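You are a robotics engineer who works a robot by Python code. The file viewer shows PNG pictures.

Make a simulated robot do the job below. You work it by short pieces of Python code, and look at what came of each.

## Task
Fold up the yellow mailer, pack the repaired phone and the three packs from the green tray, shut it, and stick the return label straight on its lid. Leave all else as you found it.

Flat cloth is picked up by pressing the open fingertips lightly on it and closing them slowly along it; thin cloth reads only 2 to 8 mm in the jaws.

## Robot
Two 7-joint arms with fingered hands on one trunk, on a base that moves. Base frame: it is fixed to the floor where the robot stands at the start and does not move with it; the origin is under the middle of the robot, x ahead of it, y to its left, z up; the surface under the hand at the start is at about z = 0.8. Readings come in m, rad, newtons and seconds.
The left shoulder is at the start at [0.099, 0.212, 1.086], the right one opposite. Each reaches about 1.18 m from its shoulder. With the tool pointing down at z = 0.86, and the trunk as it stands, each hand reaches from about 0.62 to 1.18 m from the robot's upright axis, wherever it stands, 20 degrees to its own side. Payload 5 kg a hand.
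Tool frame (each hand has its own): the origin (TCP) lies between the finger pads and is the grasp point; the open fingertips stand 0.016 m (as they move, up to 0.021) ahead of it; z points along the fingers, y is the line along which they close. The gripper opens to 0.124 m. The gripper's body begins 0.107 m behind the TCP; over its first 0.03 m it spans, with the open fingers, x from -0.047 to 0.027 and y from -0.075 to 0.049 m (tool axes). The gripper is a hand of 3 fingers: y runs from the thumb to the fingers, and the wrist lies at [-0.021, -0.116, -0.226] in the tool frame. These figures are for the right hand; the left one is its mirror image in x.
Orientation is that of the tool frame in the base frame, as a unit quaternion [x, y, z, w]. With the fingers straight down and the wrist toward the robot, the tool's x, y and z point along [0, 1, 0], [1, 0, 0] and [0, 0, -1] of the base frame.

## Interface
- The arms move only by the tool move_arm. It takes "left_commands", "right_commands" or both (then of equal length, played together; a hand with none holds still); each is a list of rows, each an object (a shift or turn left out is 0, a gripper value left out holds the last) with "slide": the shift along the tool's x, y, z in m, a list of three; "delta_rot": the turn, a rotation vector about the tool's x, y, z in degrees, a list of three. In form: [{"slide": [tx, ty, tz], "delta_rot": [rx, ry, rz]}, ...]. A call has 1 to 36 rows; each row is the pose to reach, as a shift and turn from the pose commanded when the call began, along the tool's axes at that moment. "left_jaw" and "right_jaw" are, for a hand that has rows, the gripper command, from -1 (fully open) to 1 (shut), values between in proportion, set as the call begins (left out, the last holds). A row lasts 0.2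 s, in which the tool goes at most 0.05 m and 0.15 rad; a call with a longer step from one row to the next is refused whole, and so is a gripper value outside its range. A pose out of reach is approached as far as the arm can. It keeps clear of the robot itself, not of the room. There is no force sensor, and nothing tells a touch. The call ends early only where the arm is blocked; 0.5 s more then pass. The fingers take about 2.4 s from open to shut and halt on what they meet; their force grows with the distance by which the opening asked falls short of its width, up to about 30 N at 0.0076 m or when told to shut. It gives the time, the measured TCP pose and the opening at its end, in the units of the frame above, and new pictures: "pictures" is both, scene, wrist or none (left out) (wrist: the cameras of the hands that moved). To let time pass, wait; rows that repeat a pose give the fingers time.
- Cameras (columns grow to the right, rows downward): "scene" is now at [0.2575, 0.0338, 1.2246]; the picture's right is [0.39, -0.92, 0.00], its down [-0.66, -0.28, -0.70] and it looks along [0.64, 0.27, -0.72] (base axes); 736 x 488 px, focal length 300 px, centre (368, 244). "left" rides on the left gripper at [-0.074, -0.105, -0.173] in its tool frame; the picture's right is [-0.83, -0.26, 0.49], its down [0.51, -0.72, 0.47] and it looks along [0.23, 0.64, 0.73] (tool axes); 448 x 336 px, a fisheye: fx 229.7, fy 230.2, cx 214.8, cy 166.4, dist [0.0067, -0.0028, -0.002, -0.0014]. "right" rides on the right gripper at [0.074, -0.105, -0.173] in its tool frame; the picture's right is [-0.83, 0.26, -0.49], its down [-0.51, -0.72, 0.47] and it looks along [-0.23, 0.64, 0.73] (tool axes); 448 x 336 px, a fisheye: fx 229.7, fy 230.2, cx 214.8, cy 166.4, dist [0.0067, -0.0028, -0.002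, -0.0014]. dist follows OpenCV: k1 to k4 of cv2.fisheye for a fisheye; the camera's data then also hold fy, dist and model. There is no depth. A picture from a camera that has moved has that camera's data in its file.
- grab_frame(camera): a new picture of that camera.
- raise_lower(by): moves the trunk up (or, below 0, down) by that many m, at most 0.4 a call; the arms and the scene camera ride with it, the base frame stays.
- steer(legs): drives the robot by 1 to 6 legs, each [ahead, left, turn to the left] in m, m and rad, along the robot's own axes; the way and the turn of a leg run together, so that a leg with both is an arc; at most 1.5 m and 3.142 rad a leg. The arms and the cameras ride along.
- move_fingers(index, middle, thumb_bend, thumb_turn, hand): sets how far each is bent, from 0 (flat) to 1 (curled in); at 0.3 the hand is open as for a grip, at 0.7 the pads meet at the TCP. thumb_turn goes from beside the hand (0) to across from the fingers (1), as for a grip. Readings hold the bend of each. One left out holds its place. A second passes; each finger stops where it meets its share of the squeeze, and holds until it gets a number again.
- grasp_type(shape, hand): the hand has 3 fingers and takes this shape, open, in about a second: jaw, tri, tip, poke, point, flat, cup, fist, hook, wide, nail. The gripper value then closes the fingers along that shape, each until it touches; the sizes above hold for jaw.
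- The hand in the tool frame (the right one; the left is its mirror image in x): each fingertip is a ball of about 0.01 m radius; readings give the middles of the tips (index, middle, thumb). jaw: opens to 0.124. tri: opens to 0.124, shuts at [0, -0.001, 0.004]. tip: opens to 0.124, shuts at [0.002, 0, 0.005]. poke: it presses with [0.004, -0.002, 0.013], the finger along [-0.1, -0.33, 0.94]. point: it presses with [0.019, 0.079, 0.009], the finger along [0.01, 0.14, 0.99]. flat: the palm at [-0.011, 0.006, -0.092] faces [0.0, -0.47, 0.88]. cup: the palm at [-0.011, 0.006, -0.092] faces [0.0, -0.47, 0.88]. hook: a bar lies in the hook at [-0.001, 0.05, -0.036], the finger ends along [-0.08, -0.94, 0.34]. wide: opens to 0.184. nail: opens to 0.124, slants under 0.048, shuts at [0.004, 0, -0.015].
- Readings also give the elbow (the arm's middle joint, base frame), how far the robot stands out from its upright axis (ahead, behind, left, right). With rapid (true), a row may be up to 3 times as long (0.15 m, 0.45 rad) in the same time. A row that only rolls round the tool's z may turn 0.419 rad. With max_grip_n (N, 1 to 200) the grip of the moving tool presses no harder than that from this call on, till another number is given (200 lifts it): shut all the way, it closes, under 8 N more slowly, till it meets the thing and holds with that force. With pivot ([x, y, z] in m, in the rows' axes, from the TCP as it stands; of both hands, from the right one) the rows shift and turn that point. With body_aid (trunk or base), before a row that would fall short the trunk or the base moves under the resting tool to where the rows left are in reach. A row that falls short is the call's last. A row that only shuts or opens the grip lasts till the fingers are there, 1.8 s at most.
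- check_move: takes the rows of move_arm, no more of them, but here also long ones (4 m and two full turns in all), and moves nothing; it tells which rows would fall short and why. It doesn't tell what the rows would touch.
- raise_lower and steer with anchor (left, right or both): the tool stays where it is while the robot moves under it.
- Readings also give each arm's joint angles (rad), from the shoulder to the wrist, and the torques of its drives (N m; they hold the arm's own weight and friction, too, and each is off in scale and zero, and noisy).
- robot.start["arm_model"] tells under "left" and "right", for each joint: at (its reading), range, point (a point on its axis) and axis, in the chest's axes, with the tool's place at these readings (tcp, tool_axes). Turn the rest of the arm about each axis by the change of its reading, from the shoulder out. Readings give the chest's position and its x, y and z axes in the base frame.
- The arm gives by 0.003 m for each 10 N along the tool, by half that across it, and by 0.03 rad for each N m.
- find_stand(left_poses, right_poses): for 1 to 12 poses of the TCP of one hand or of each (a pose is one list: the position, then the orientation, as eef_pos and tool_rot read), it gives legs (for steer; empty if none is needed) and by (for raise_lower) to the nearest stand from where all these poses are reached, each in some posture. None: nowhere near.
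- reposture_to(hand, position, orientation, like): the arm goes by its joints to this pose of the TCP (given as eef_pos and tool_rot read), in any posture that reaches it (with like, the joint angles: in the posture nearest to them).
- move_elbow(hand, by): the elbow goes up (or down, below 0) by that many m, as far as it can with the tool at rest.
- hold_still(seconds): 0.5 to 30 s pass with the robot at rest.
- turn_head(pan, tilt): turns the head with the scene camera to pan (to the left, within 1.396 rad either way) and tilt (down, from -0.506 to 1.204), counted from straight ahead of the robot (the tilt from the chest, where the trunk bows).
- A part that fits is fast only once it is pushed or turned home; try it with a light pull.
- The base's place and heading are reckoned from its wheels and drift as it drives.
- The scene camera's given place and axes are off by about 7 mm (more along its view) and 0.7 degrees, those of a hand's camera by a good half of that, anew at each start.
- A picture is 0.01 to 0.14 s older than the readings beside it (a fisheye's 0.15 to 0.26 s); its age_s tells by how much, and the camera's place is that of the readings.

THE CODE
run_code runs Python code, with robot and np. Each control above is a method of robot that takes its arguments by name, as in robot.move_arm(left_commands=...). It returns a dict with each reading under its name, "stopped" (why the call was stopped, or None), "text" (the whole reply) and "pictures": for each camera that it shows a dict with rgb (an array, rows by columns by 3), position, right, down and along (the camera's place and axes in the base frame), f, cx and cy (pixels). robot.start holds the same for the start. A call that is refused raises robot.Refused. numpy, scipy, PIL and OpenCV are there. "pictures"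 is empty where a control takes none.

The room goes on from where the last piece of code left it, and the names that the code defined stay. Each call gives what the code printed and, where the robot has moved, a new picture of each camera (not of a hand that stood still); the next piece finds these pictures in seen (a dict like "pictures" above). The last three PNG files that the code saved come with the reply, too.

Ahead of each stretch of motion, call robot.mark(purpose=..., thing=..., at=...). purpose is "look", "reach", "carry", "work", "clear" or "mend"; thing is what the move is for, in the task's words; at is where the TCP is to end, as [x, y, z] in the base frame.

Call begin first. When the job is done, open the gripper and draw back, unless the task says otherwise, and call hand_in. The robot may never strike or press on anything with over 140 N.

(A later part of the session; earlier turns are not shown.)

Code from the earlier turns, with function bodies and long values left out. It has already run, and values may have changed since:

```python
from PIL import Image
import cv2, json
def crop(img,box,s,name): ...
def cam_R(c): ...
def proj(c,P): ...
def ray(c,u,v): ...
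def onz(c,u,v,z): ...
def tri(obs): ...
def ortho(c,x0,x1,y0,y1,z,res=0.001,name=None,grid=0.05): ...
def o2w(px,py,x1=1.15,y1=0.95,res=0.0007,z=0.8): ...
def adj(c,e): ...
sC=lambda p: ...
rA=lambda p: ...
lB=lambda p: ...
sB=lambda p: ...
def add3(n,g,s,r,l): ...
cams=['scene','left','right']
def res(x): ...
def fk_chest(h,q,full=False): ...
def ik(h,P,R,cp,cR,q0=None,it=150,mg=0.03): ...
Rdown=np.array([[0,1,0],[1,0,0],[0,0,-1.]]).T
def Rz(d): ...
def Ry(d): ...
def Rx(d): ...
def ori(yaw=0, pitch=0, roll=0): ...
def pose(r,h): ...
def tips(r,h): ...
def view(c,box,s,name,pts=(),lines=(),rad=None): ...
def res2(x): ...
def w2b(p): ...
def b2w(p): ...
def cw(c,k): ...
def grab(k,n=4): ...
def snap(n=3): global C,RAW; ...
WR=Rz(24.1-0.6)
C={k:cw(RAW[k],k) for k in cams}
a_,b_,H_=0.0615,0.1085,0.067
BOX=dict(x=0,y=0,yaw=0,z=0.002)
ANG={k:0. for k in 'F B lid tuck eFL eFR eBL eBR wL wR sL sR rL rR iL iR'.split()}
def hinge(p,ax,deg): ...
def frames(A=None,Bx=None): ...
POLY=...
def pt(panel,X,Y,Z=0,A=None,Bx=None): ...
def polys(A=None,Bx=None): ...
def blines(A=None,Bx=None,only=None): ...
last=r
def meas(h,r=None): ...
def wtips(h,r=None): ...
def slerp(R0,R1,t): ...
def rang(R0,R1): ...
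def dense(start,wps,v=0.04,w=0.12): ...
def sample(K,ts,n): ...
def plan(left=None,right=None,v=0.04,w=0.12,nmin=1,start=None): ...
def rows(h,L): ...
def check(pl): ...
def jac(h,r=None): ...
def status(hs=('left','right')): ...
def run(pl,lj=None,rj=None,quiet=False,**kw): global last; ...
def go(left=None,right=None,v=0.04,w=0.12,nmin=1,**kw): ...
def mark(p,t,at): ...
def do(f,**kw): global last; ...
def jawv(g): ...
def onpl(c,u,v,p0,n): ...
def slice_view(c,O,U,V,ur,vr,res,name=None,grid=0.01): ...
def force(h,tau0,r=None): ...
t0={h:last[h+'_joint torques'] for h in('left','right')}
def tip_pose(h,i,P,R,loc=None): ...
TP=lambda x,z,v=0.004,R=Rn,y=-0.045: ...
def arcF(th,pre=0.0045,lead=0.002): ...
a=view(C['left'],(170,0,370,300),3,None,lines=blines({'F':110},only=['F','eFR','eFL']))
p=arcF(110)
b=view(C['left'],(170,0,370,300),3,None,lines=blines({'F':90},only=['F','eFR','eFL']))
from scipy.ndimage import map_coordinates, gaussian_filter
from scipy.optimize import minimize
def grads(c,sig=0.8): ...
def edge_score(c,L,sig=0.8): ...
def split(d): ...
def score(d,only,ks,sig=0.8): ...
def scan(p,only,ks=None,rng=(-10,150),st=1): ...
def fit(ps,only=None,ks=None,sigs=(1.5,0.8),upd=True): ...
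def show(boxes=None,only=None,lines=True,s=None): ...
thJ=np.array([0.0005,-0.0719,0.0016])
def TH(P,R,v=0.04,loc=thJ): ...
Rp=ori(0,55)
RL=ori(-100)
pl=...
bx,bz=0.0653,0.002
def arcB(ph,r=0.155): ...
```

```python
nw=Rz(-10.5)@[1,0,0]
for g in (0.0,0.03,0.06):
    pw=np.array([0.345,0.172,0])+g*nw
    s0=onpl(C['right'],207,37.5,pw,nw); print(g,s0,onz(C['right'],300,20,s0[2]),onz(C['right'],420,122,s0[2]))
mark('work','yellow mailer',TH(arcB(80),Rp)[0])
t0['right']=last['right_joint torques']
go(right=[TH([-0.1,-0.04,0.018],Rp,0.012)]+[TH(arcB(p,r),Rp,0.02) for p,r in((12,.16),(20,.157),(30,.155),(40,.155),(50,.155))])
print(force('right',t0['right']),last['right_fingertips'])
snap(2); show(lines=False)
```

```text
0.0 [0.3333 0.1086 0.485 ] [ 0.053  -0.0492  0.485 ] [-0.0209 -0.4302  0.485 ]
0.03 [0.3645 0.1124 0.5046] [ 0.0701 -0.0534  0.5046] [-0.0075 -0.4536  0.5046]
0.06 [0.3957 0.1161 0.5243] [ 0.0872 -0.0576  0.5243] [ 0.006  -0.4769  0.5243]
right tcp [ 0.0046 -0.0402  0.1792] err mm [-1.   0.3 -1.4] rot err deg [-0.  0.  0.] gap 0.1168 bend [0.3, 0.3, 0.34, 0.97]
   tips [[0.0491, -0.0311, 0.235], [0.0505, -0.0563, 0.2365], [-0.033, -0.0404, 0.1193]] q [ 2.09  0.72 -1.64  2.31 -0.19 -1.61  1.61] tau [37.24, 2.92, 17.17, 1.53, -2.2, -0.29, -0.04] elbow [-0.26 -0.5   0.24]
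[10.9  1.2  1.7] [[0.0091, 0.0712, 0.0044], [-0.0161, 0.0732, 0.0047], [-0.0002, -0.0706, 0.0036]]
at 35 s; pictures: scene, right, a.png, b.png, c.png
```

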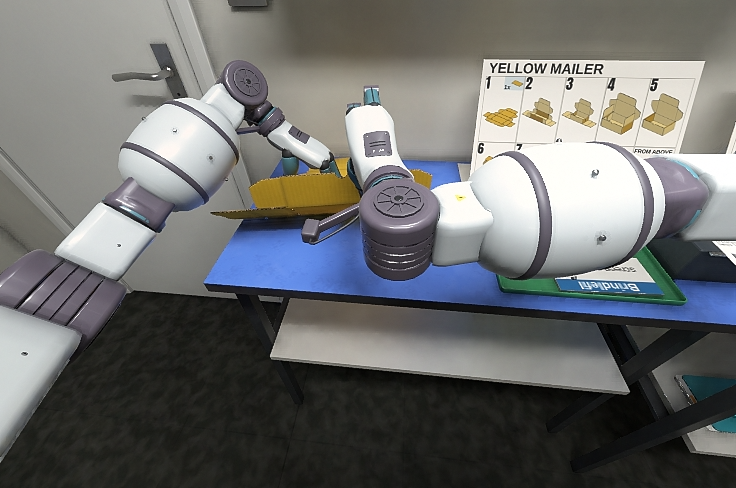

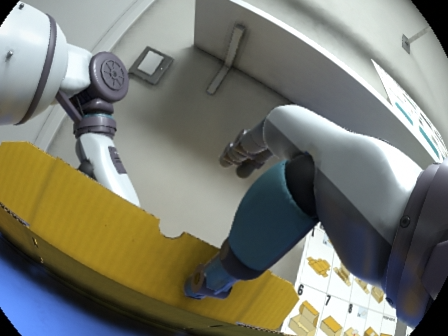

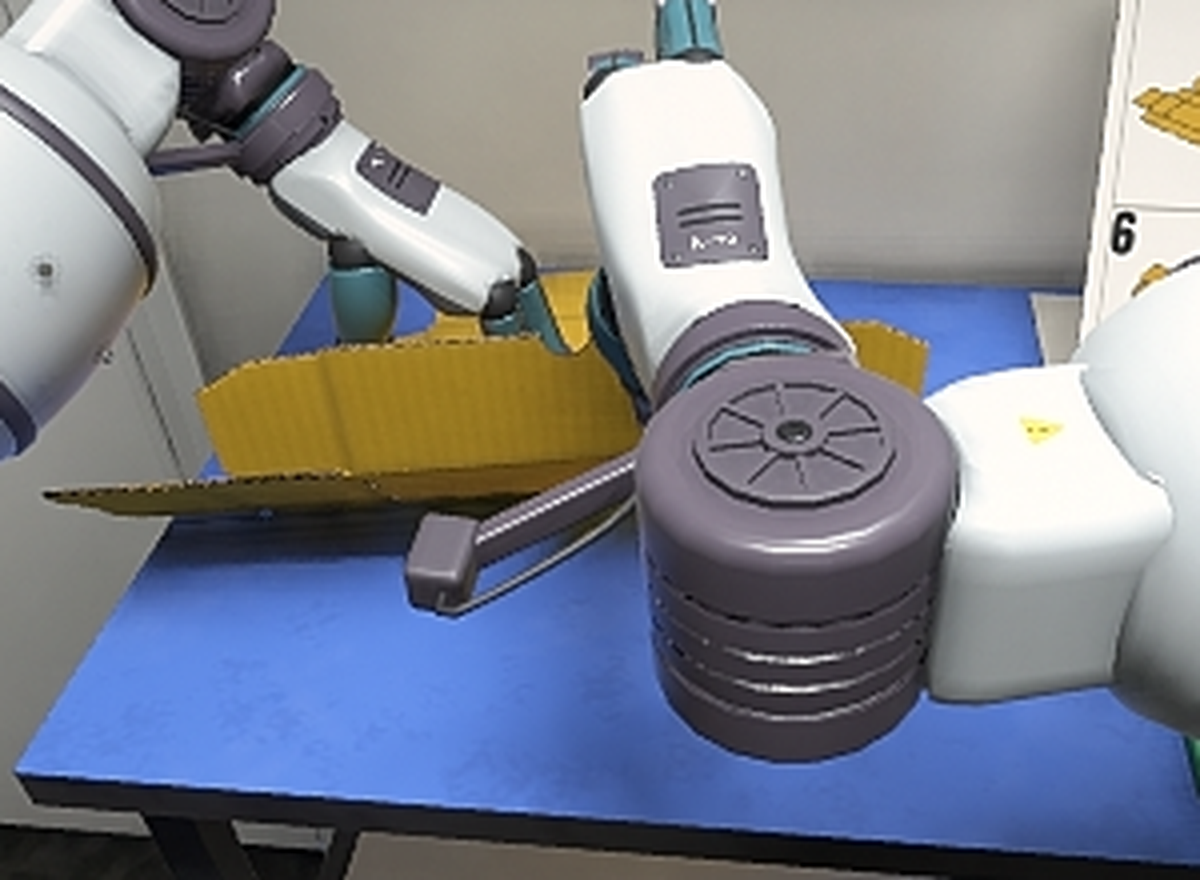

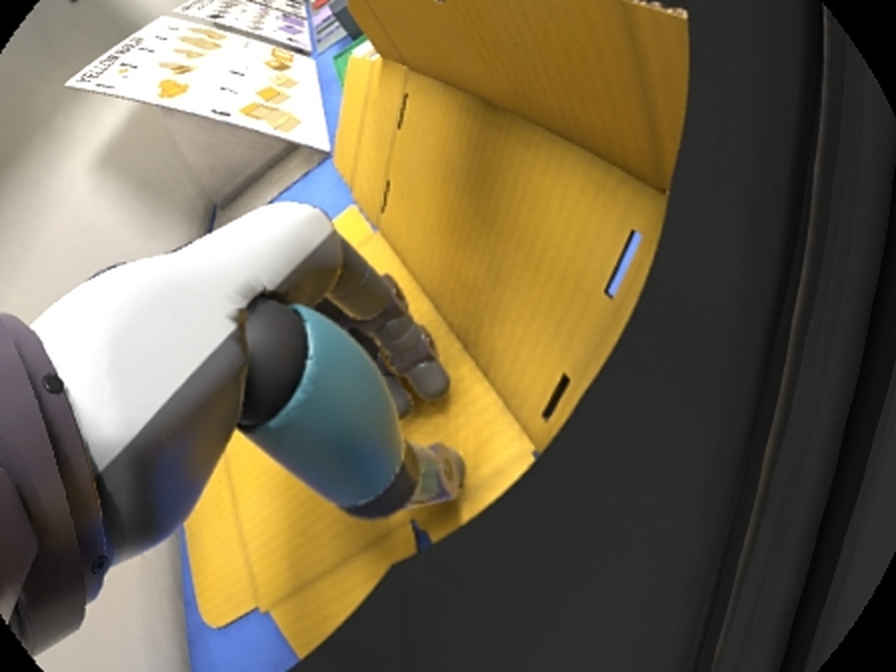

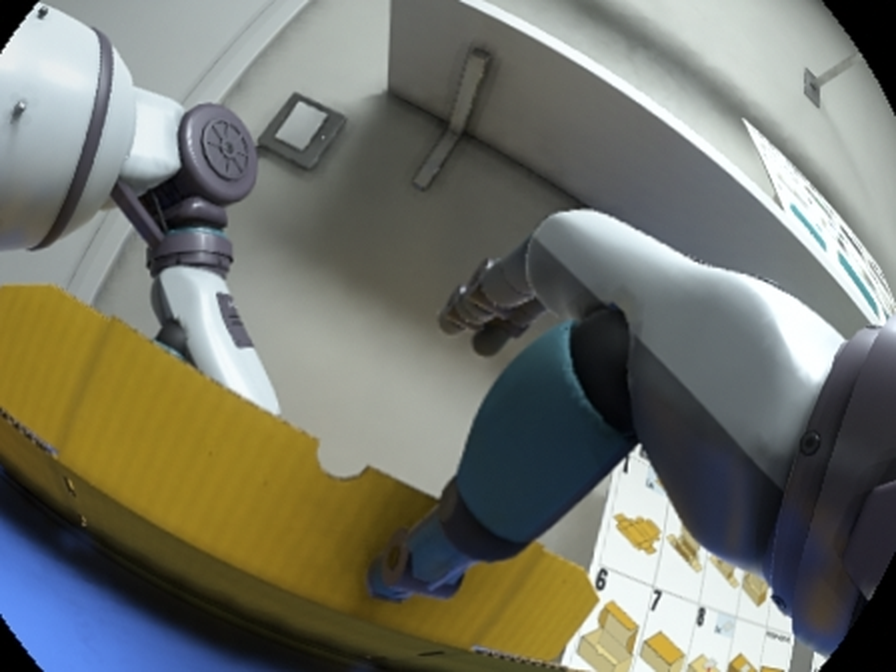

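```python
go(right=[TH(arcB(p,r),Rp,0.022) for p,r in((60,.154),(70,.153),(80,.152))])
snap(2); Cup=C
def tilt_box(ph):
    # base raised about the back crease
    t=np.radians(ph); return dict(x=0.0651-a_*np.cos(t),z=0.003+a_*np.sin(t),pitch=ph,B=ph)
def scan_tilt(rng):
    best=max(((score({**tilt_box(p),'F':f},['base','F','eFL','eFR','sL','sR','iL','iR'],cams),p,f) for p in rng for f in range(26,56,2)))
    return best
bb=scan_tilt(range(60,90)); print(bb)
view(C['scene'],(200,60,500,280),4,'a.png',lines=blines(*split({**tilt_box(bb[1]),'F':bb[2]})))
mark('clear','yellow mailer',TH([-0.11,-0.07,0.09],Rp)[0])
go(right=[TH(arcB(p,r),Rp,0.03) for p,r in((65,.155),(50,.16),(38,.175))]+[TH([-0.11,-0.07,0.09],Rp,0.03)])
snap(2)
bb=scan_tilt(range(15,70)); print(bb)
view(C['scene'],(200,60,500,280),4,'b.png',lines=blines(*split({**tilt_box(bb[1]),'F':bb[2]})));
```

```text
right tcp [ 0.0794 -0.0407  0.2108] err mm [ 0.6 -0.2 -0.7] rot err deg [-0.   0.1 -0.1] gap 0.1124 bend [0.3, 0.3, 0.37, 0.97]
   tips [[0.124, -0.0316, 0.2665], [0.1254, -0.0568, 0.268], [0.0408, -0.0395, 0.1533]] q [ 2.15  0.7  -1.6   2.14 -0.1  -1.46  1.61] tau [38.84, 2.16, 17.81, 0.73, -1.99, -0.04, 0.05] elbow [-0.25 -0.5   0.26]
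(np.float64(460.68839024088095), 76, 42)
right tcp [-0.0714 -0.0703  0.1508] err mm [-1.3  0.2  1. ] rot err deg [-0.  -0.1  0.2] gap 0.1223 bend [0.3, 0.3, 0.33, 0.97]
   tips [[-0.0271, -0.0611, 0.2067], [-0.0256, -0.0863, 0.2081], [-0.1108, -0.0694, 0.0906]] q [ 2.04  0.8  -1.72  2.48 -0.3  -1.72  1.63] tau [30.7, 2.56, 14.76, 3.49, -1.92, -0.26, -0.12] elbow [-0.29 -0.53  0.22]
(np.float64(658.5421420047677), 32, 38)
at 42 s; pictures: scene, right, a.png, b.png
```

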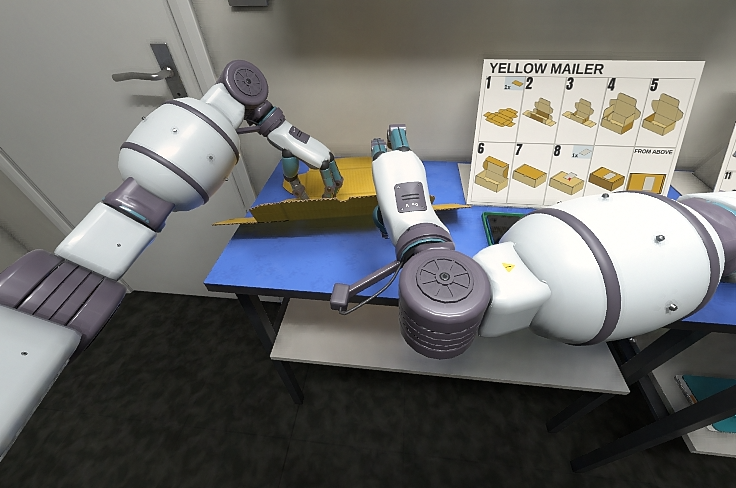

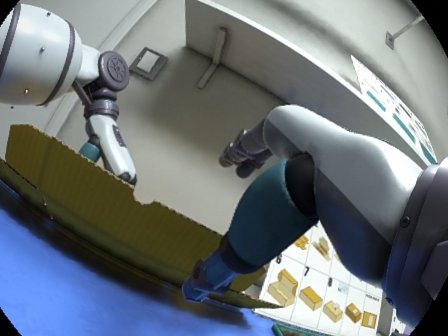

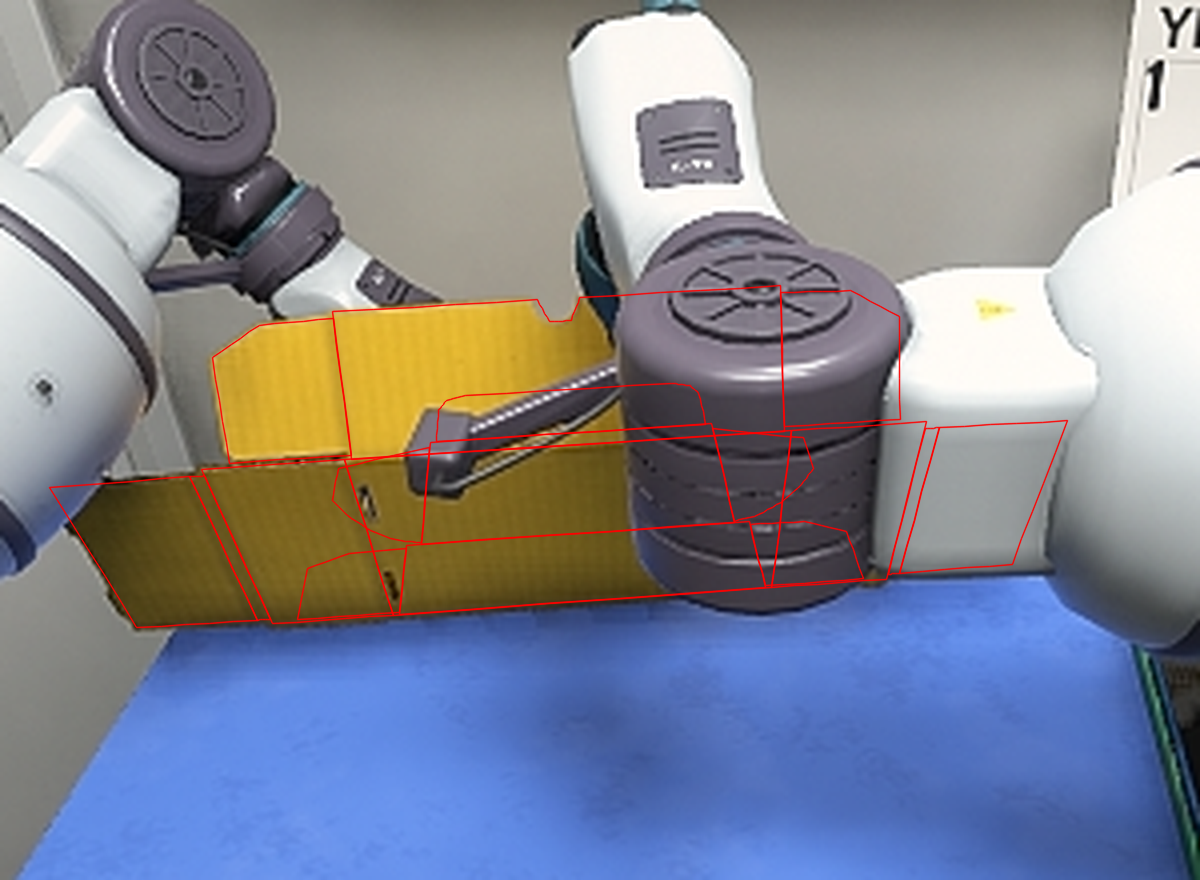

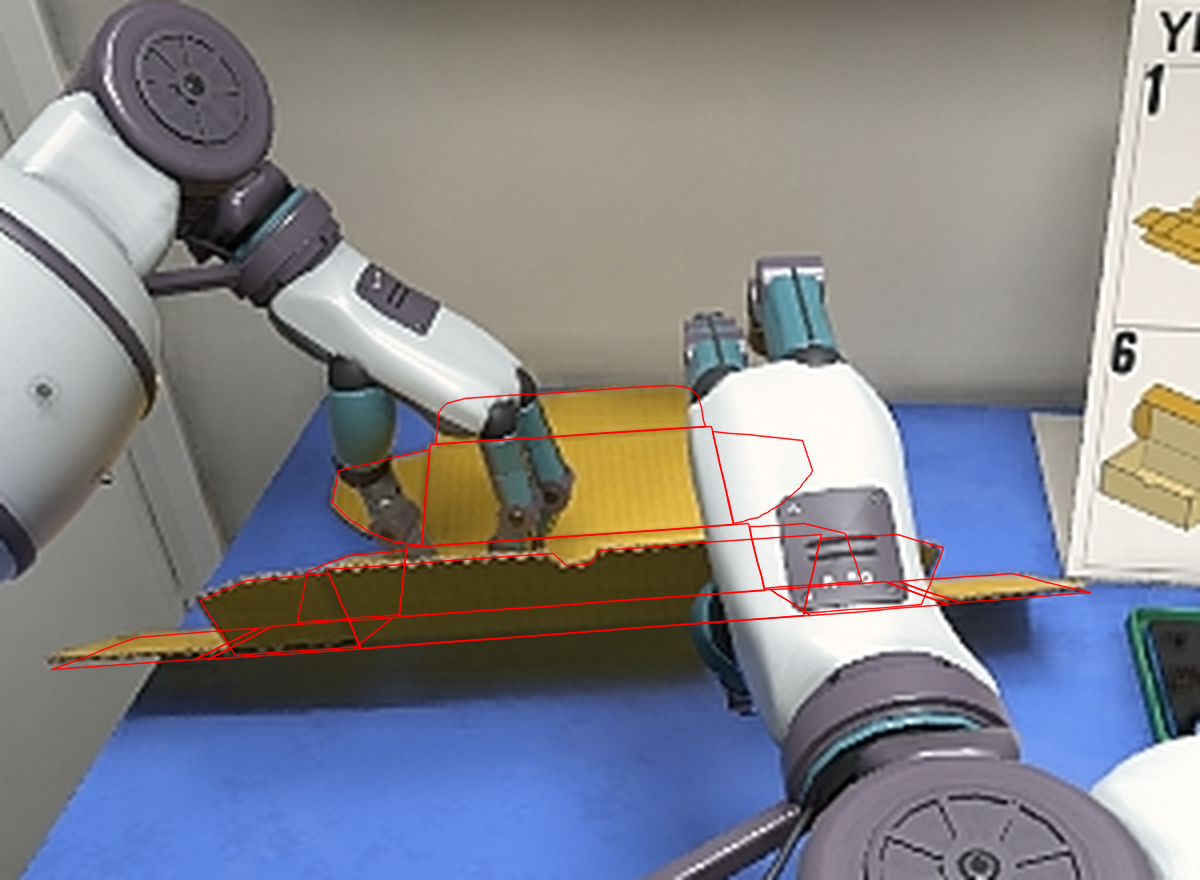

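```python
KEY={0.124:dict(t=(0.071,0.004),d=(0.066,-0.016),p=(0.056,-0.042),tt=(-0.072,0.002),ti=(-0.071,-0.022),tm=(-0.066,-0.056)),
0.08:dict(t=(0.05,0.005),d=(0.059,-0.013),p=(0.058,-0.04),tt=(-0.051,0.004),ti=(-0.058,-0.019),tm=(-0.063,-0.053)),
0.04:dict(t=(0.03,0.005),d=(0.046,-0.007),p=(0.052,-0.035),tt=(-0.031,0.004),ti=(-0.043,-0.017),tm=(-0.057,-0.05)),
0.0:dict(t=(0.01,0.005),d=(0.028,-0.005),p=(0.039,-0.032),tt=(-0.011,0.004),ti=(-0.025,-0.016),tm=(-0.046,-0.048))}
def hand_loc(h,gap):
    gs=sorted(KEY); g=lambda k:[np.interp(gap,gs,[KEY[x][k][i] for x in gs]) for i in(0,1)]
    cap=[]
    for nm,x in(('ix',0.008),('md',-0.016)):
        t,d,p,k=[x,*g('t')],[x,*g('d')],[x,*g('p')],[x,0.038,-0.082]
        cap+=[(nm+'3',t,d,.009,.01),(nm+'2',d,p,.01,.0115),(nm+'1',p,k,.0115,.013),('palm',k,[x*1.2-0.005,-0.035,-0.14],.016,.024)]
    t,i,m,b=[0,*g('tt')],[0,*g('ti')],[0,*g('tm')],[0.002,-0.04,-0.108]
    cap+=[('th3',t,i,.0115,.012),('th2',i,m,.012,.014),('th1',m,b,.017,.02),('wrist',[-.015,-.05,-.155],[-.021,-.116,-.226],.035,.045),('cam',[.074,-.108,-.18],[.074,-.11,-.185],.02,.02),('camarm',[.074,-.108,-.19],[0,-.085,-.19],.008,.008)]
    s=np.array([-1 if h=='left' else 1,1,1]); Pp=[];Rr=[];Nn=[]
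    for nm,A,B,r0,r1 in cap:
        A=np.array(A)*s;B=np.array(B)*s; n=max(2,int(np.linalg.norm(B-A)/0.007)+1)
        for f in np.linspace(0,1,n): Pp.append(A+f*(B-A));Rr.append(r0+f*(r1-r0));Nn.append(nm)
    return np.array(Pp),np.array(Rr),np.array(Nn)
def hand_w(h,pose_,gap):
    Pp,Rr,Nn=hand_loc(h,gap); return Pp@pose_[1].T+pose_[0],Rr,Nn
from matplotlib.path import Path as _P
```

```text
Traceback (most recent call last):
  File "code25", line 21, in <module>
    from matplotlib.path import Path as _P
ModuleNotFoundError: No module named 'matplotlib'
at 42 s; pictures: none, as the robot has not moved
```

```python
def poly_dist(Q,V):
    V=np.array(V); A=V; B=np.roll(V,-1,0); AB=B-A
    t=np.clip(((Q[:,None]-A)*AB).sum(-1)/(AB*AB).sum(-1),0,1); d=np.linalg.norm(Q[:,None]-(A+t[...,None]*AB),axis=-1).min(1)
    cr=((A[:,1]>Q[:,None,1])!=(B[:,1]>Q[:,None,1]))&(Q[:,None,0]<A[:,0]+(Q[:,None,1]-A[:,1])*AB[:,0]/np.where(AB[:,1]==0,1e-12,AB[:,1]))
    return np.where(cr.sum(1)%2==1,0,d)
def ontable(P): return (P[:,0]>-0.1665+0.196*(P[:,1]+0.0)-0.005)&(P[:,1]<0.245-0.2*P[:,0]+0.005)
def clear(h,pose_,gap,A=None,Bx=None,thr=0.006,pr=True,tag=''):
    Pp,Rr,Nn=hand_w(h,pose_,gap); T=frames(A,Bx); out=[]
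    for k,V in POLY.items():
        q=(Pp-T[k][:3,3])@T[k][:3,:3]; d=np.hypot(poly_dist(q[:,:2],V),q[:,2]+0.0015)-Rr-0.0015; i=d.argmin()
        if d[i]<thr: out.append('%s-%s%s %.0f'%(Nn[i],k,'(in)' if q[i,2]>-0.0015 else '(out)',d[i]*1000))
    d=np.where(ontable(Pp),Pp[:,2]-Rr,1); i=d.argmin()
    if d[i]<thr: out.append('%s-table %.0f'%(Nn[i],d[i]*1000))
    if pr: print(tag,h,out)
    return out
def hh(pl_,gl,pr_,gr):
    a,ra,na=hand_w('left',pl_,gl); b,rb,nb=hand_w('right',pr_,gr)
    d=np.linalg.norm(a[:,None]-b,axis=-1)-ra[:,None]-rb; i,j=np.unravel_index(d.argmin(),d.shape); return str(na[i]),str(nb[j]),round(float(d[i,j]),3)
def myik(h,pose_,q0=None):
    cp=np.array(last['chest position']); cR=np.array(last['chest axes']).T
    q,e,el=ik(h,w2b(pose_[0]),WR@pose_[1],cp,cR,last[h+'_joint angles'] if q0 is None else q0)
    return q,round(float(e),4),b2w(el).round(2)
def draw_hand(im,c,box,s,h,pose_,gap,col=(0,255,0)):
    Pp,Rr,Nn=hand_w(h,pose_,gap)
    for P,r_ in list(zip(Pp,Rr))[::2]:
        u=(proj(c,P)-box[:2])*s; d=(P-c['position'])@c['along'] if c.get('model')!='fisheye' else np.linalg.norm(P-c['position'])
        if d>0.04: cv2.circle(im,(int(u[0]),int(u[1])),int(r_/d*c['f']*s),col,1,cv2.LINE_AA)
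    return im
bx_=(200,40,440,250); im=view(C['scene'],bx_,5,None)
draw_hand(im,C['scene'],bx_,5,'left',meas('left'),0.025); Image.fromarray(im).save('a.png')
bx_=(0,40,280,320); im=view(C['right'],bx_,4,None)
draw_hand(im,C['right'],bx_,4,'left',meas('left'),0.025); draw_hand(im,C['right'],bx_,4,'right',meas('right'),0.124); Image.fromarray(im).save('b.png')
print(max(((score({**tilt_box(p),'F':f},['base','F','eFL','eFR','sL','sR','iL','iR'],[k]),p,f,k) for p in np.arange(28,40,.5) for f in range(26,44) for k in ['scene'])))
print(max(((score({**tilt_box(p),'F':f},['base','F','eFL','eFR','sL','sR','iL','iR'],[k]),p,f,k) for p in np.arange(28,40,.5) for f in range(26,44) for k in ['left'])))
```

```text
(np.float64(264.9156307561615), np.float64(32.5), 36, 'scene')
(np.float64(178.01578556681784), np.float64(31.5), 37, 'left')
at 42 s; pictures: a.png, b.png
```

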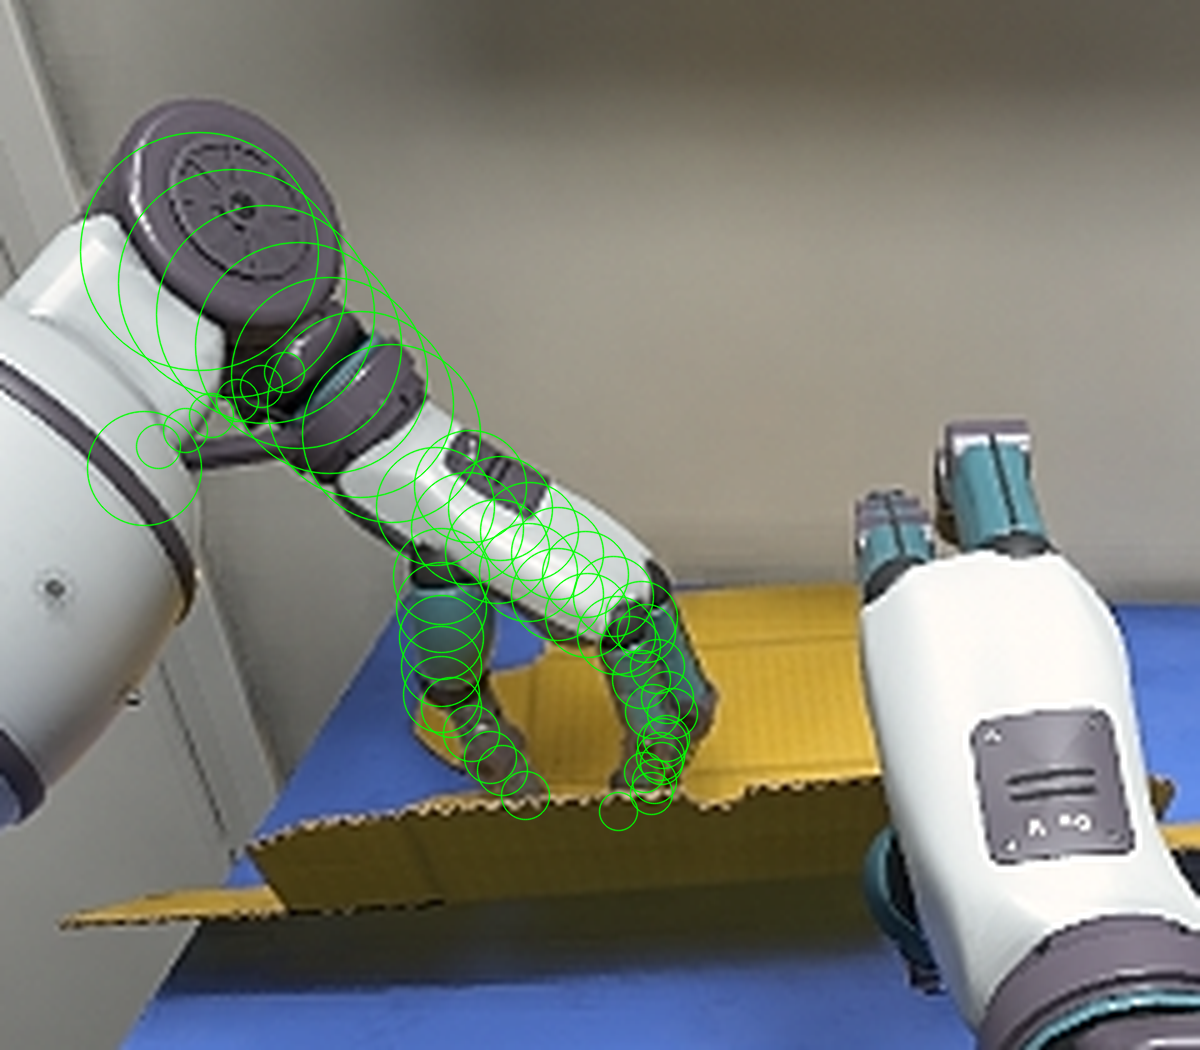

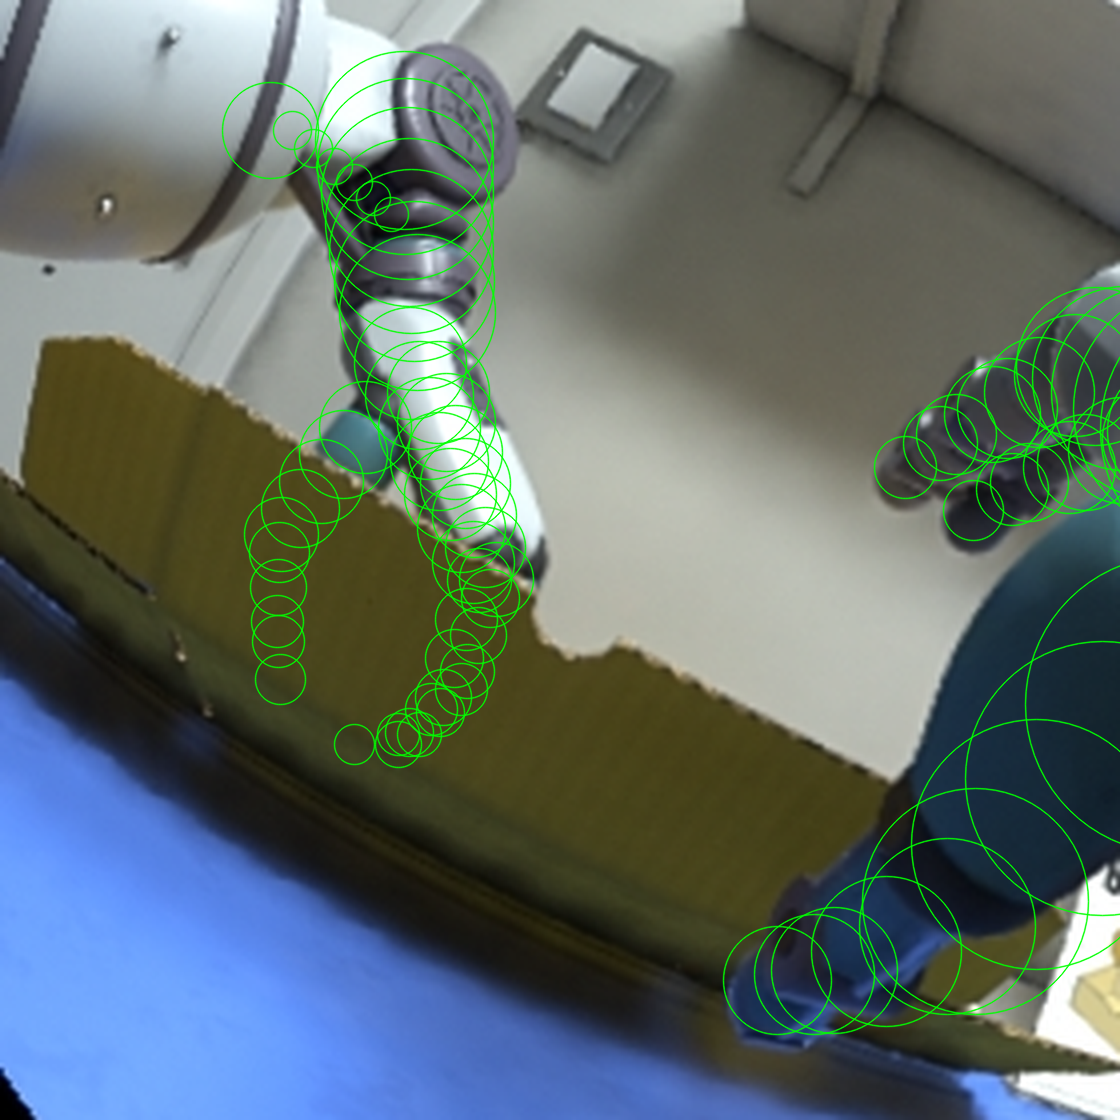

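```python
import inspect
_old_hand_loc=hand_loc
def hand_loc(h,gap):
    Pp,Rr,Nn=_old_hand_loc(h,gap); Pp=Pp.copy(); s=-1 if h=='left' else 1
    m=(Pp[:,0]*s<-0.01)&np.isin(Nn,['md1','md2','palm'])
    wgt=np.clip((-Pp[m,2]-0.007)/0.03,0,1)*np.clip((Pp[m,1]+0.035)/0.07,0,1)
    Pp[m,1]+=0.008*wgt; Pp[m,0]-=s*0.003*wgt
    return Pp,Rr,Nn
ANG.update(F=36,B=33)
def Rhold(lean): return Ry(-lean)@ori(90,2)
def tiploc(h,i,gap):
    s=-1 if h=='left' else 1; g=gap/2+0.0103
    return np.array([[0.008*s,g,0.005],[-0.016*s,g,0.005],[0,-g,0.003]][i])
holdR=(np.array([-0.028,-0.045,0.0165]),Rhold(35))
print(myik('right',holdR))
for B in(33,110,120,130,135): clear('right',holdR,0.05,{'B':B},tag=B)
def Rsh(roll,pitch): return Rx(roll)@Ry(-pitch)@Rdown
def pushB(th,rho,Y,R,gap=0.09,off=0.012):
    t=np.radians(th); P=np.array([0.064+rho*np.cos(t)+off*np.sin(t),Y,0.003+rho*np.sin(t)-off*np.cos(t)])
    return (P-R@tiploc('left',0,gap),R)
for roll,pitch in((-70,-20),(-78,-15),(-78,-5)):
    R=Rsh(roll,pitch); print(roll,pitch)
    for th,rho,Y,off in((33,.115,.19,.03),(33,.11,.12,.025),(36,.1,.085,.012),(50,.08,.08,.012),(70,.07,.08,.012),(90,.066,.08,.012),(110,.062,.08,.012),(130,.062,.08,.016)):
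        p=pushB(th,rho,Y,R,off=off); q=myik('left',p); clear('left',p,0.09,{'B':th},tag=(th,q[0].round(1).tolist(),q[1],q[2].tolist(),hh(p,.09,holdR,.05)))
```

```text
(array([ 2.7697,  0.6436, -2.4657,  2.1029,  0.4213, -0.1996,  0.6466]), 0.0, array([-0.3 , -0.49,  0.47]))
33 right ['ix3-base(in) -3', 'ix3-table -0']
110 right ['ix3-base(in) -3', 'ix3-table -0']
120 right ['ix3-base(in) -3', 'ix3-table -0']
130 right ['ix3-base(in) -3', 'wrist-tuck(in) 1', 'ix3-table -0']
135 right ['ix3-base(in) -3', 'palm-lid(in) -6', 'wrist-tuck(in) -18', 'ix3-table -0']
-70 -20
(33, [1.5, 0.6, -0.5, 1.1, 1.9, -1.3, 0.2], 0.0001, [-0.34, 0.47, 0.04], ('th3', 'md2', 0.217)) left []
(33, [1.4, 0.6, -0.5, 1.3, 1.9, -1.2, 0.3], 0.0002, [-0.34, 0.45, 0.02], ('th3', 'md2', 0.154)) left []
(36, [1.4, 0.6, -0.5, 1.4, 1.8, -1.1, 0.4], 0.0001, [-0.35, 0.45, 0.01], ('th3', 'md2', 0.114)) left ['ix3-lid(out) -0', 'ix1-wL(out) -14']
(50, [1.4, 0.6, -0.5, 1.5, 1.8, -1.1, 0.5], 0.0001, [-0.37, 0.47, 0.01], ('th3', 'md2', 0.095)) left ['ix3-lid(out) -0', 'ix1-wL(out) -8']
(70, [1.3, 0.6, -0.5, 1.6, 1.8, -1.1, 0.5], 0.0002, [-0.39, 0.48, 0.0], ('th3', 'md2', 0.087)) left ['ix3-B(out) 0', 'ix3-lid(out) -0', 'palm-wL(out) 3']
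(90, [1.3, 0.7, -0.5, 1.6, 1.8, -1.1, 0.6], 0.0, [-0.4, 0.49, 0.0], ('th3', 'md2', 0.083)) left ['ix3-B(out) -0', 'ix3-lid(out) -0']
(110, [1.2, 0.7, -0.5, 1.7, 1.8, -1.1, 0.6], 0.0, [-0.42, 0.51, -0.0], ('th3', 'md2', 0.084)) left ['md3-B(out) -8', 'ix3-lid(out) 1', 'md3-eBL(out) 2']
(130, [1.2, 0.7, -0.5, 1.7, 1.8, -1.0, 0.6], 0.0, [-0.43, 0.51, -0.0], ('ix3', 'md2', 0.076)) left ['md3-B(out) -10', 'ix3-lid(out) 5', 'md3-eBL(out) -0']
-78 -15
(33, [1.4, 0.6, -0.4, 1.2, 2.0, -1.2, 0.2], 0.0001, [-0.37, 0.47, 0.01], ('th3', 'md2', 0.209)) left []
(33, [1.3, 0.6, -0.4, 1.3, 1.9, -1.1, 0.3], 0.0, [-0.37, 0.45, -0.01], ('th3', 'md2', 0.145)) left []
(36, [1.3, 0.6, -0.4, 1.4, 1.9, -1.0, 0.4], 0.0001, [-0.38, 0.45, -0.02], ('th3', 'md2', 0.106)) left ['ix3-lid(out) -0', 'ix1-wL(out) -9']
(50, [1.3, 0.6, -0.4, 1.5, 1.9, -1.0, 0.4], 0.0001, [-0.4, 0.46, -0.02], ('th3', 'md2', 0.086)) left ['ix3-lid(out) -0', 'ix1-wL(out) -3']
(70, [1.2, 0.6, -0.4, 1.6, 1.9, -1.0, 0.5], 0.0002, [-0.41, 0.48, -0.02], ('th3', 'md2', 0.077)) left ['ix3-B(out) 0', 'ix3-lid(out) -0', 'ix1-wL(out) 6']
(90, [1.2, 0.7, -0.4, 1.7, 1.9, -0.9, 0.5], 0.0, [-0.43, 0.49, -0.03], ('th3', 'md2', 0.074)) left ['ix3-B(out) -0', 'ix3-lid(out) -0']
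(110, [1.1, 0.7, -0.4, 1.7, 1.9, -0.9, 0.5], 0.0, [-0.45, 0.5, -0.03], ('th3', 'md2', 0.075)) left ['md3-B(out) -8', 'ix3-lid(out) 1', 'md3-eBL(out) 3']
(130, [1.1, 0.7, -0.4, 1.8, 1.9, -0.9, 0.5], 0.0, [-0.46, 0.51, -0.03], ('ix3', 'md2', 0.076)) left ['md3-B(in) -10', 'ix3-lid(out) 5', 'md3-eBL(out) -1']
-78 -5
(33, [1.2, 0.6, -0.4, 1.4, 1.9, -0.9, 0.3], 0.0, [-0.41, 0.48, -0.01], ('th3', 'md2', 0.191)) left []
(33, [1.2, 0.6, -0.4, 1.5, 1.8, -0.8, 0.4], 0.0001, [-0.4, 0.46, -0.03], ('th3', 'md2', 0.129)) left []
(36, [1.2, 0.6, -0.4, 1.6, 1.7, -0.8, 0.5], 0.0, [-0.41, 0.46, -0.03], ('th3', 'md2', 0.089)) left ['ix3-lid(out) -0', 'ix1-wL(in) -12']
(50, [1.2, 0.6, -0.4, 1.7, 1.7, -0.8, 0.6], 0.0001, [-0.43, 0.48, -0.04], ('th3', 'md2', 0.069)) left ['ix3-lid(out) -0', 'ix1-wL(out) -8']
(70, [1.1, 0.7, -0.4, 1.7, 1.7, -0.7, 0.6], 0.0, [-0.44, 0.49, -0.03], ('th3', 'md2', 0.058)) left ['ix3-B(out) 0', 'ix3-lid(out) -0', 'palm-eBL(out) 1', 'ix1-wL(out) -1']
(90, [1.1, 0.7, -0.4, 1.8, 1.7, -0.7, 0.7], 0.0, [-0.46, 0.5, -0.03], ('th3', 'md2', 0.055)) left ['ix3-B(out) -0', 'ix3-lid(out) -0', 'palm-eBL(out) -2', 'ix1-wL(out) 4']
(110, [1.1, 0.7, -0.4, 1.9, 1.7, -0.7, 0.7], 0.0, [-0.48, 0.51, -0.03], ('th3', 'md2', 0.058)) left ['md3-B(out) -8', 'ix3-lid(out) 1', 'palm-eBL(out) -5']
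(130, [1.0, 0.8, -0.4, 1.9, 1.7, -0.7, 0.7], 0.0, [-0.49, 0.52, -0.04], ('th3', 'md2', 0.064)) left ['md3-B(in) -10', 'ix3-lid(out) 5', 'md3-eBL(out) -4']
at 42 s; pictures: none, as the robot has not moved
```

```python
def ikpath(h,L,pr=True):
    q=np.array(last[h+'_joint angles']); worst=0
    for p in L:
        q,e,el=myik(h,p,q); worst=max(worst,e)
    if pr: print(h,'end q',q.round(2),'worst',worst,'elbow',el)
    return q
def sdist(h,pose_,gap,panel,A=None,Bx=None,parts=None):
    Pp,Rr,Nn=hand_w(h,pose_,gap); T=frames(A,Bx)[panel]
    if parts is not None: m=np.isin(Nn,parts); Pp,Rr=Pp[m],Rr[m]
    q=(Pp-T[:3,3])@T[:3,:3]; return q,Rr,poly_dist(q[:,:2],POLY[panel]),T
def touch(h,pose_,gap,panels,A=None,Bx=None,side=-1,depth=0,parts=None):
    # shift along the panel normal till the hand just touches its outer (side -1) or inner (+1) face
    best=None
    for pn in panels:
        q,Rr,dd,T=sdist(h,pose_,gap,pn,A,Bx,parts); m=dd<Rr
        if m.any():
            g=(side*(q[m,2]+0.0015)-0.0015-np.sqrt(Rr[m]**2-dd[m]**2)).min()
            if best is None or g<best[0]: best=(g,T[:3,2])
    return (pose_[0]-side*(best[0]+depth)*best[1],pose_[1])
RS=Rsh(-73,-17)
preL=pushB(33,.115,.20,RS,off=0.03)
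pl=plan(left=[([0.1,0.08,0.05],None,0.015),([0.095,0.17,0.10],slerp(RL,RS,0.3)),([0.1,0.225,0.09],slerp(RL,RS,0.65)),preL],
        right=[([-0.085,-0.07,0.2],ori(15,40)),([-0.06,-0.06,0.21],Ry(-25)@ori(50,5)),([-0.02,-0.05,0.17],Rhold(12)),([-0.008,-0.045,0.10],Rhold(12),0.025)],w=0.13)
n=len(pl['left']); print(n)
tb=tilt_box(33)
for i in range(0,n,2):
    gl=np.interp(i,[0,6],[0.025,0.09]); gr=np.interp(i,[0,7],[0.124,0.05])
    print(i,clear('left',pl['left'][i],gl,{'B':33},tb,pr=False),clear('right',pl['right'][i],gr,{'B':33},tb,pr=False),hh(pl['left'][i],gl,pl['right'][i],gr))
pl2=plan(right=[([-0.012,-0.045,0.07],Rhold(18)),([-0.024,-0.045,0.04],Rhold(30)),([-0.028,-0.045,0.027],Rhold(35)),(*holdR,0.005)],v=0.015,start={'right':pl['right'][-1]})
ikpath('left',pl['left']);ikpath('right',pl['right']+pl2['right'])
check(pl); check({'right':pl['right']+pl2['right']})
```

```text
18
0 [] [] ('palm', 'ix3', 0.158)
2 [] [] ('palm', 'ix3', 0.165)
4 [] [] ('palm', 'ix3', 0.185)
6 [] [] ('ix2', 'ix3', 0.207)
8 [] [] ('ix3', 'ix3', 0.227)
10 [] [] ('ix3', 'md2', 0.235)
12 [] [] ('ix3', 'md2', 0.243)
14 [] [] ('ix3', 'md2', 0.25)
16 [] [] ('th3', 'md2', 0.239)
left end q [ 1.42  0.64 -0.45  1.17  1.96 -1.21  0.23] worst 0.0001 elbow [-0.36  0.48  0.03]
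right end q [ 2.38  0.86 -1.96  2.1   1.06 -0.48 -0.22] worst 0.0188 elbow [-0.31 -0.56  0.33]
right hand would fall short: row 2, 3, 4 (row 2: joint 4 at its end (1 is at the shoulder); short by 0.018 m and 0.122 rad; another posture of the arm reaches the last pose; with body_aid the robot looks for a place from which the rows are in reach)
left fingertips at the last pose, as now bent (base frame): [[0.697, 0.78, 0.843], [0.695, 0.786, 0.821], [0.651, 0.778, 0.84]]
right fingertips at the last pose, as now bent (base frame): [[0.623, 0.549, 0.897], [0.645, 0.56, 0.901], [0.688, 0.421, 0.895]]
right hand would fall short: row 2, 3, 4 (row 2: joint 4 at its end (1 is at the shoulder); short by 0.018 m and 0.122 rad; another posture of the arm reaches the last pose; with body_aid the robot looks for a place from which the rows are in reach)
right fingertips at the last pose, as now bent (base frame): [[0.606, 0.542, 0.81], [0.625, 0.551, 0.824], [0.672, 0.414, 0.813]]
at 42 s; pictures: scene
```

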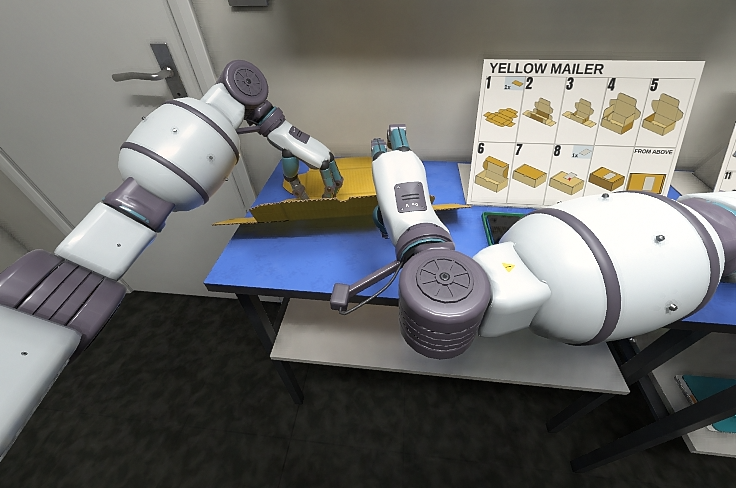

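```python
pl=plan(left=[([0.1,0.08,0.05],None,0.015),([0.095,0.17,0.10],slerp(RL,RS,0.3)),([0.1,0.225,0.09],slerp(RL,RS,0.65)),preL],
        right=[([-0.055,-0.07,0.2],ori(15,42)),([-0.04,-0.06,0.21],Ry(-25)@ori(50,5)),([-0.015,-0.05,0.17],Rhold(12)),([-0.008,-0.045,0.10],Rhold(12),0.025)],w=0.13)
bad=[(i,c) for i in range(len(pl['left'])) for c in clear('right',pl['right'][i],np.interp(i,[0,7],[0.124,0.05]),{'B':33},tb,pr=False)]
print(bad)
x=robot.check_move(right_commands=rows('right',pl['right']))['text']; print(x)
if 'every row is in reach' in x and not bad:
    mark('reach','yellow mailer',holdR[0])
    run(pl,lj=jawv(0.09),rj=jawv(0.05))
    snap(2)
    bb=scan_tilt(range(0,45)); print(bb)
    view(C['scene'],(200,60,500,280),4,'a.png',lines=blines(*split({**tilt_box(bb[1]),'F':bb[2]})))
```

```text
[]
every row is in reach
right fingertips at the last pose, as now bent (base frame): [[0.623, 0.549, 0.897], [0.645, 0.56, 0.901], [0.688, 0.421, 0.895]]
left tcp [0.1241 0.2214 0.0379] err mm [-1.2 -0.9 -1. ] rot err deg [ 0.  -0.   0.1] gap 0.0896 bend [0.41, 0.41, 0.41, 0.99]
   tips [[0.1755, 0.1989, 0.0402], [0.1759, 0.2063, 0.0164], [0.0691, 0.2339, 0.0413]] q [ 1.41  0.64 -0.44  1.19  1.96 -1.21  0.24] tau [31.58, 17.09, 14.0, 15.94, 1.82, 0.66, 0.05] elbow [-0.36  0.48  0.03]
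right tcp [-0.006  -0.0429  0.0992] err mm [ 2.   2.1 -0.8] rot err deg [ 0.2 -0.1 -0. ] gap 0.0496 bend [0.54, 0.54, 0.54, 1.0]
   tips [[-0.0141, -0.0094, 0.0944], [0.0102, -0.0091, 0.0997], [-0.0051, -0.0795, 0.0933]] q [ 2.42  0.78 -1.78  1.83  1.96 -0.8  -0.72] tau [40.34, -1.06, 18.81, -3.19, 0.66, 1.13, 0.05] elbow [-0.29 -0.53  0.36]
(np.float64(741.9516977005876), 34, 32)
at 46 s; pictures: scene, right, left, a.png
```

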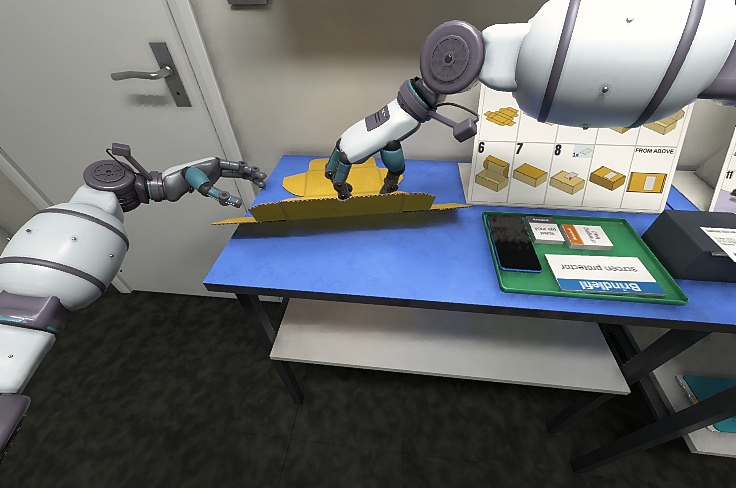

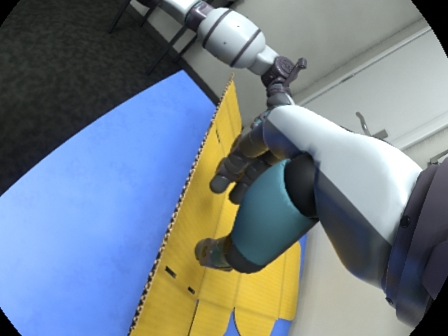

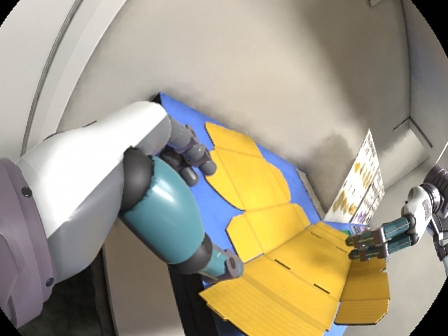

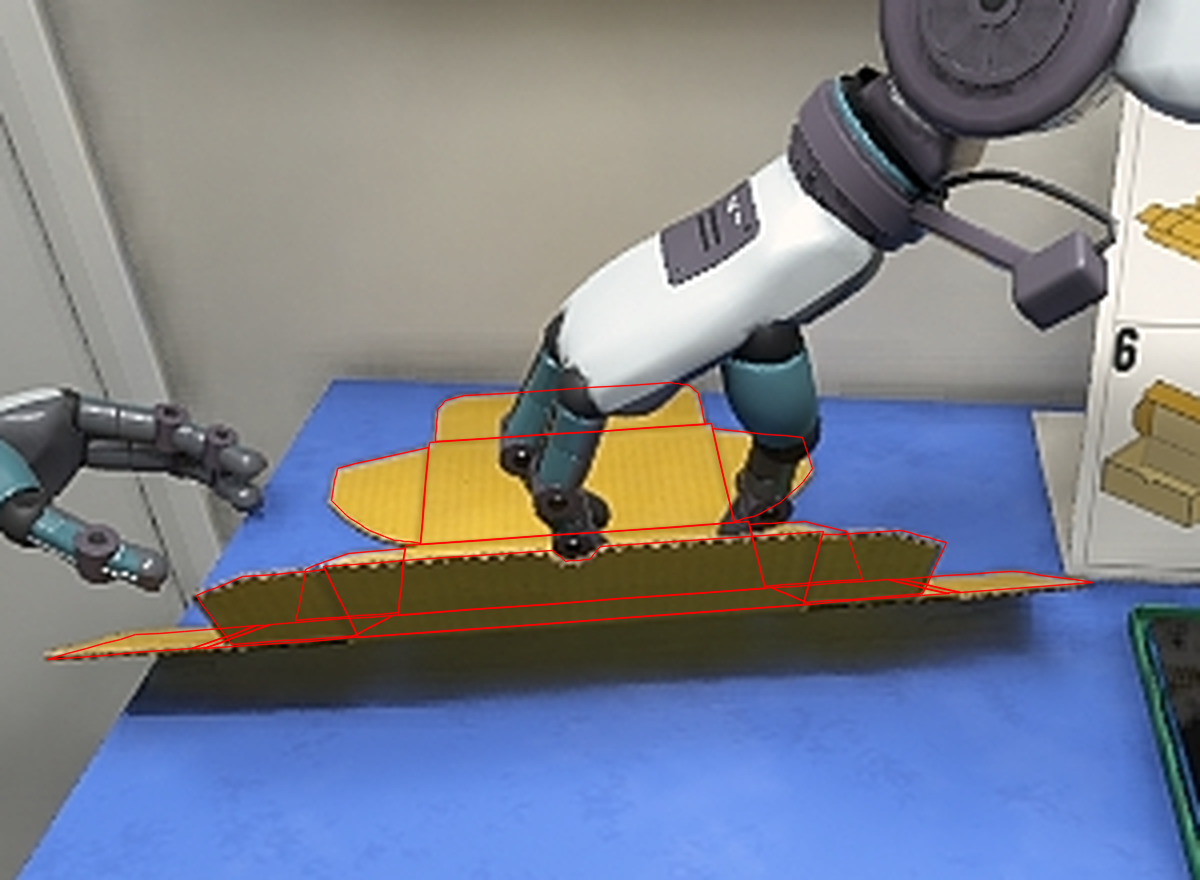

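```python
mark('work','yellow mailer',holdR[0])
go(right=[([-0.012,-0.045,0.07],Rhold(18)),([-0.024,-0.045,0.04],Rhold(30)),([-0.028,-0.045,0.027],Rhold(35)),(*holdR,0.005)],v=0.015,w=0.09)
snap(2)
ANG.update(F=32,B=33)
print(scan('B',['B','lid','wL','wR','eBL','eBR','tuck'],rng=(10,60)))
print(fit(['x','y','yaw','F','B','lid'])); show()
```

```text
right tcp [-0.0282 -0.0438  0.0224] err mm [-0.2  1.2  5.9] rot err deg [ 0.8 -0.1  0.2] gap 0.0497 bend [0.55, 0.54, 0.54, 1.0]
   tips [[-0.0327, -0.0097, 0.0154], [-0.0136, -0.01, 0.0296], [-0.025, -0.0804, 0.0169]] q [ 2.36  0.87 -1.92  2.1   1.08 -0.48 -0.25] tau [30.12, -0.79, 12.46, -0.81, 0.19, -0.35, -0.14] elbow [-0.31 -0.56  0.32]
{'scene': (30.0, 83.9), 'left': (31.0, 93.8), 'right': (31.0, 43.0)}
{'x': 0.0023, 'y': 0.0017, 'yaw': 0.7494, 'F': 31.5055, 'B': 31.1371, 'lid': 0.6483}
at 48 s; pictures: scene, right, a.png, b.png, c.png
```

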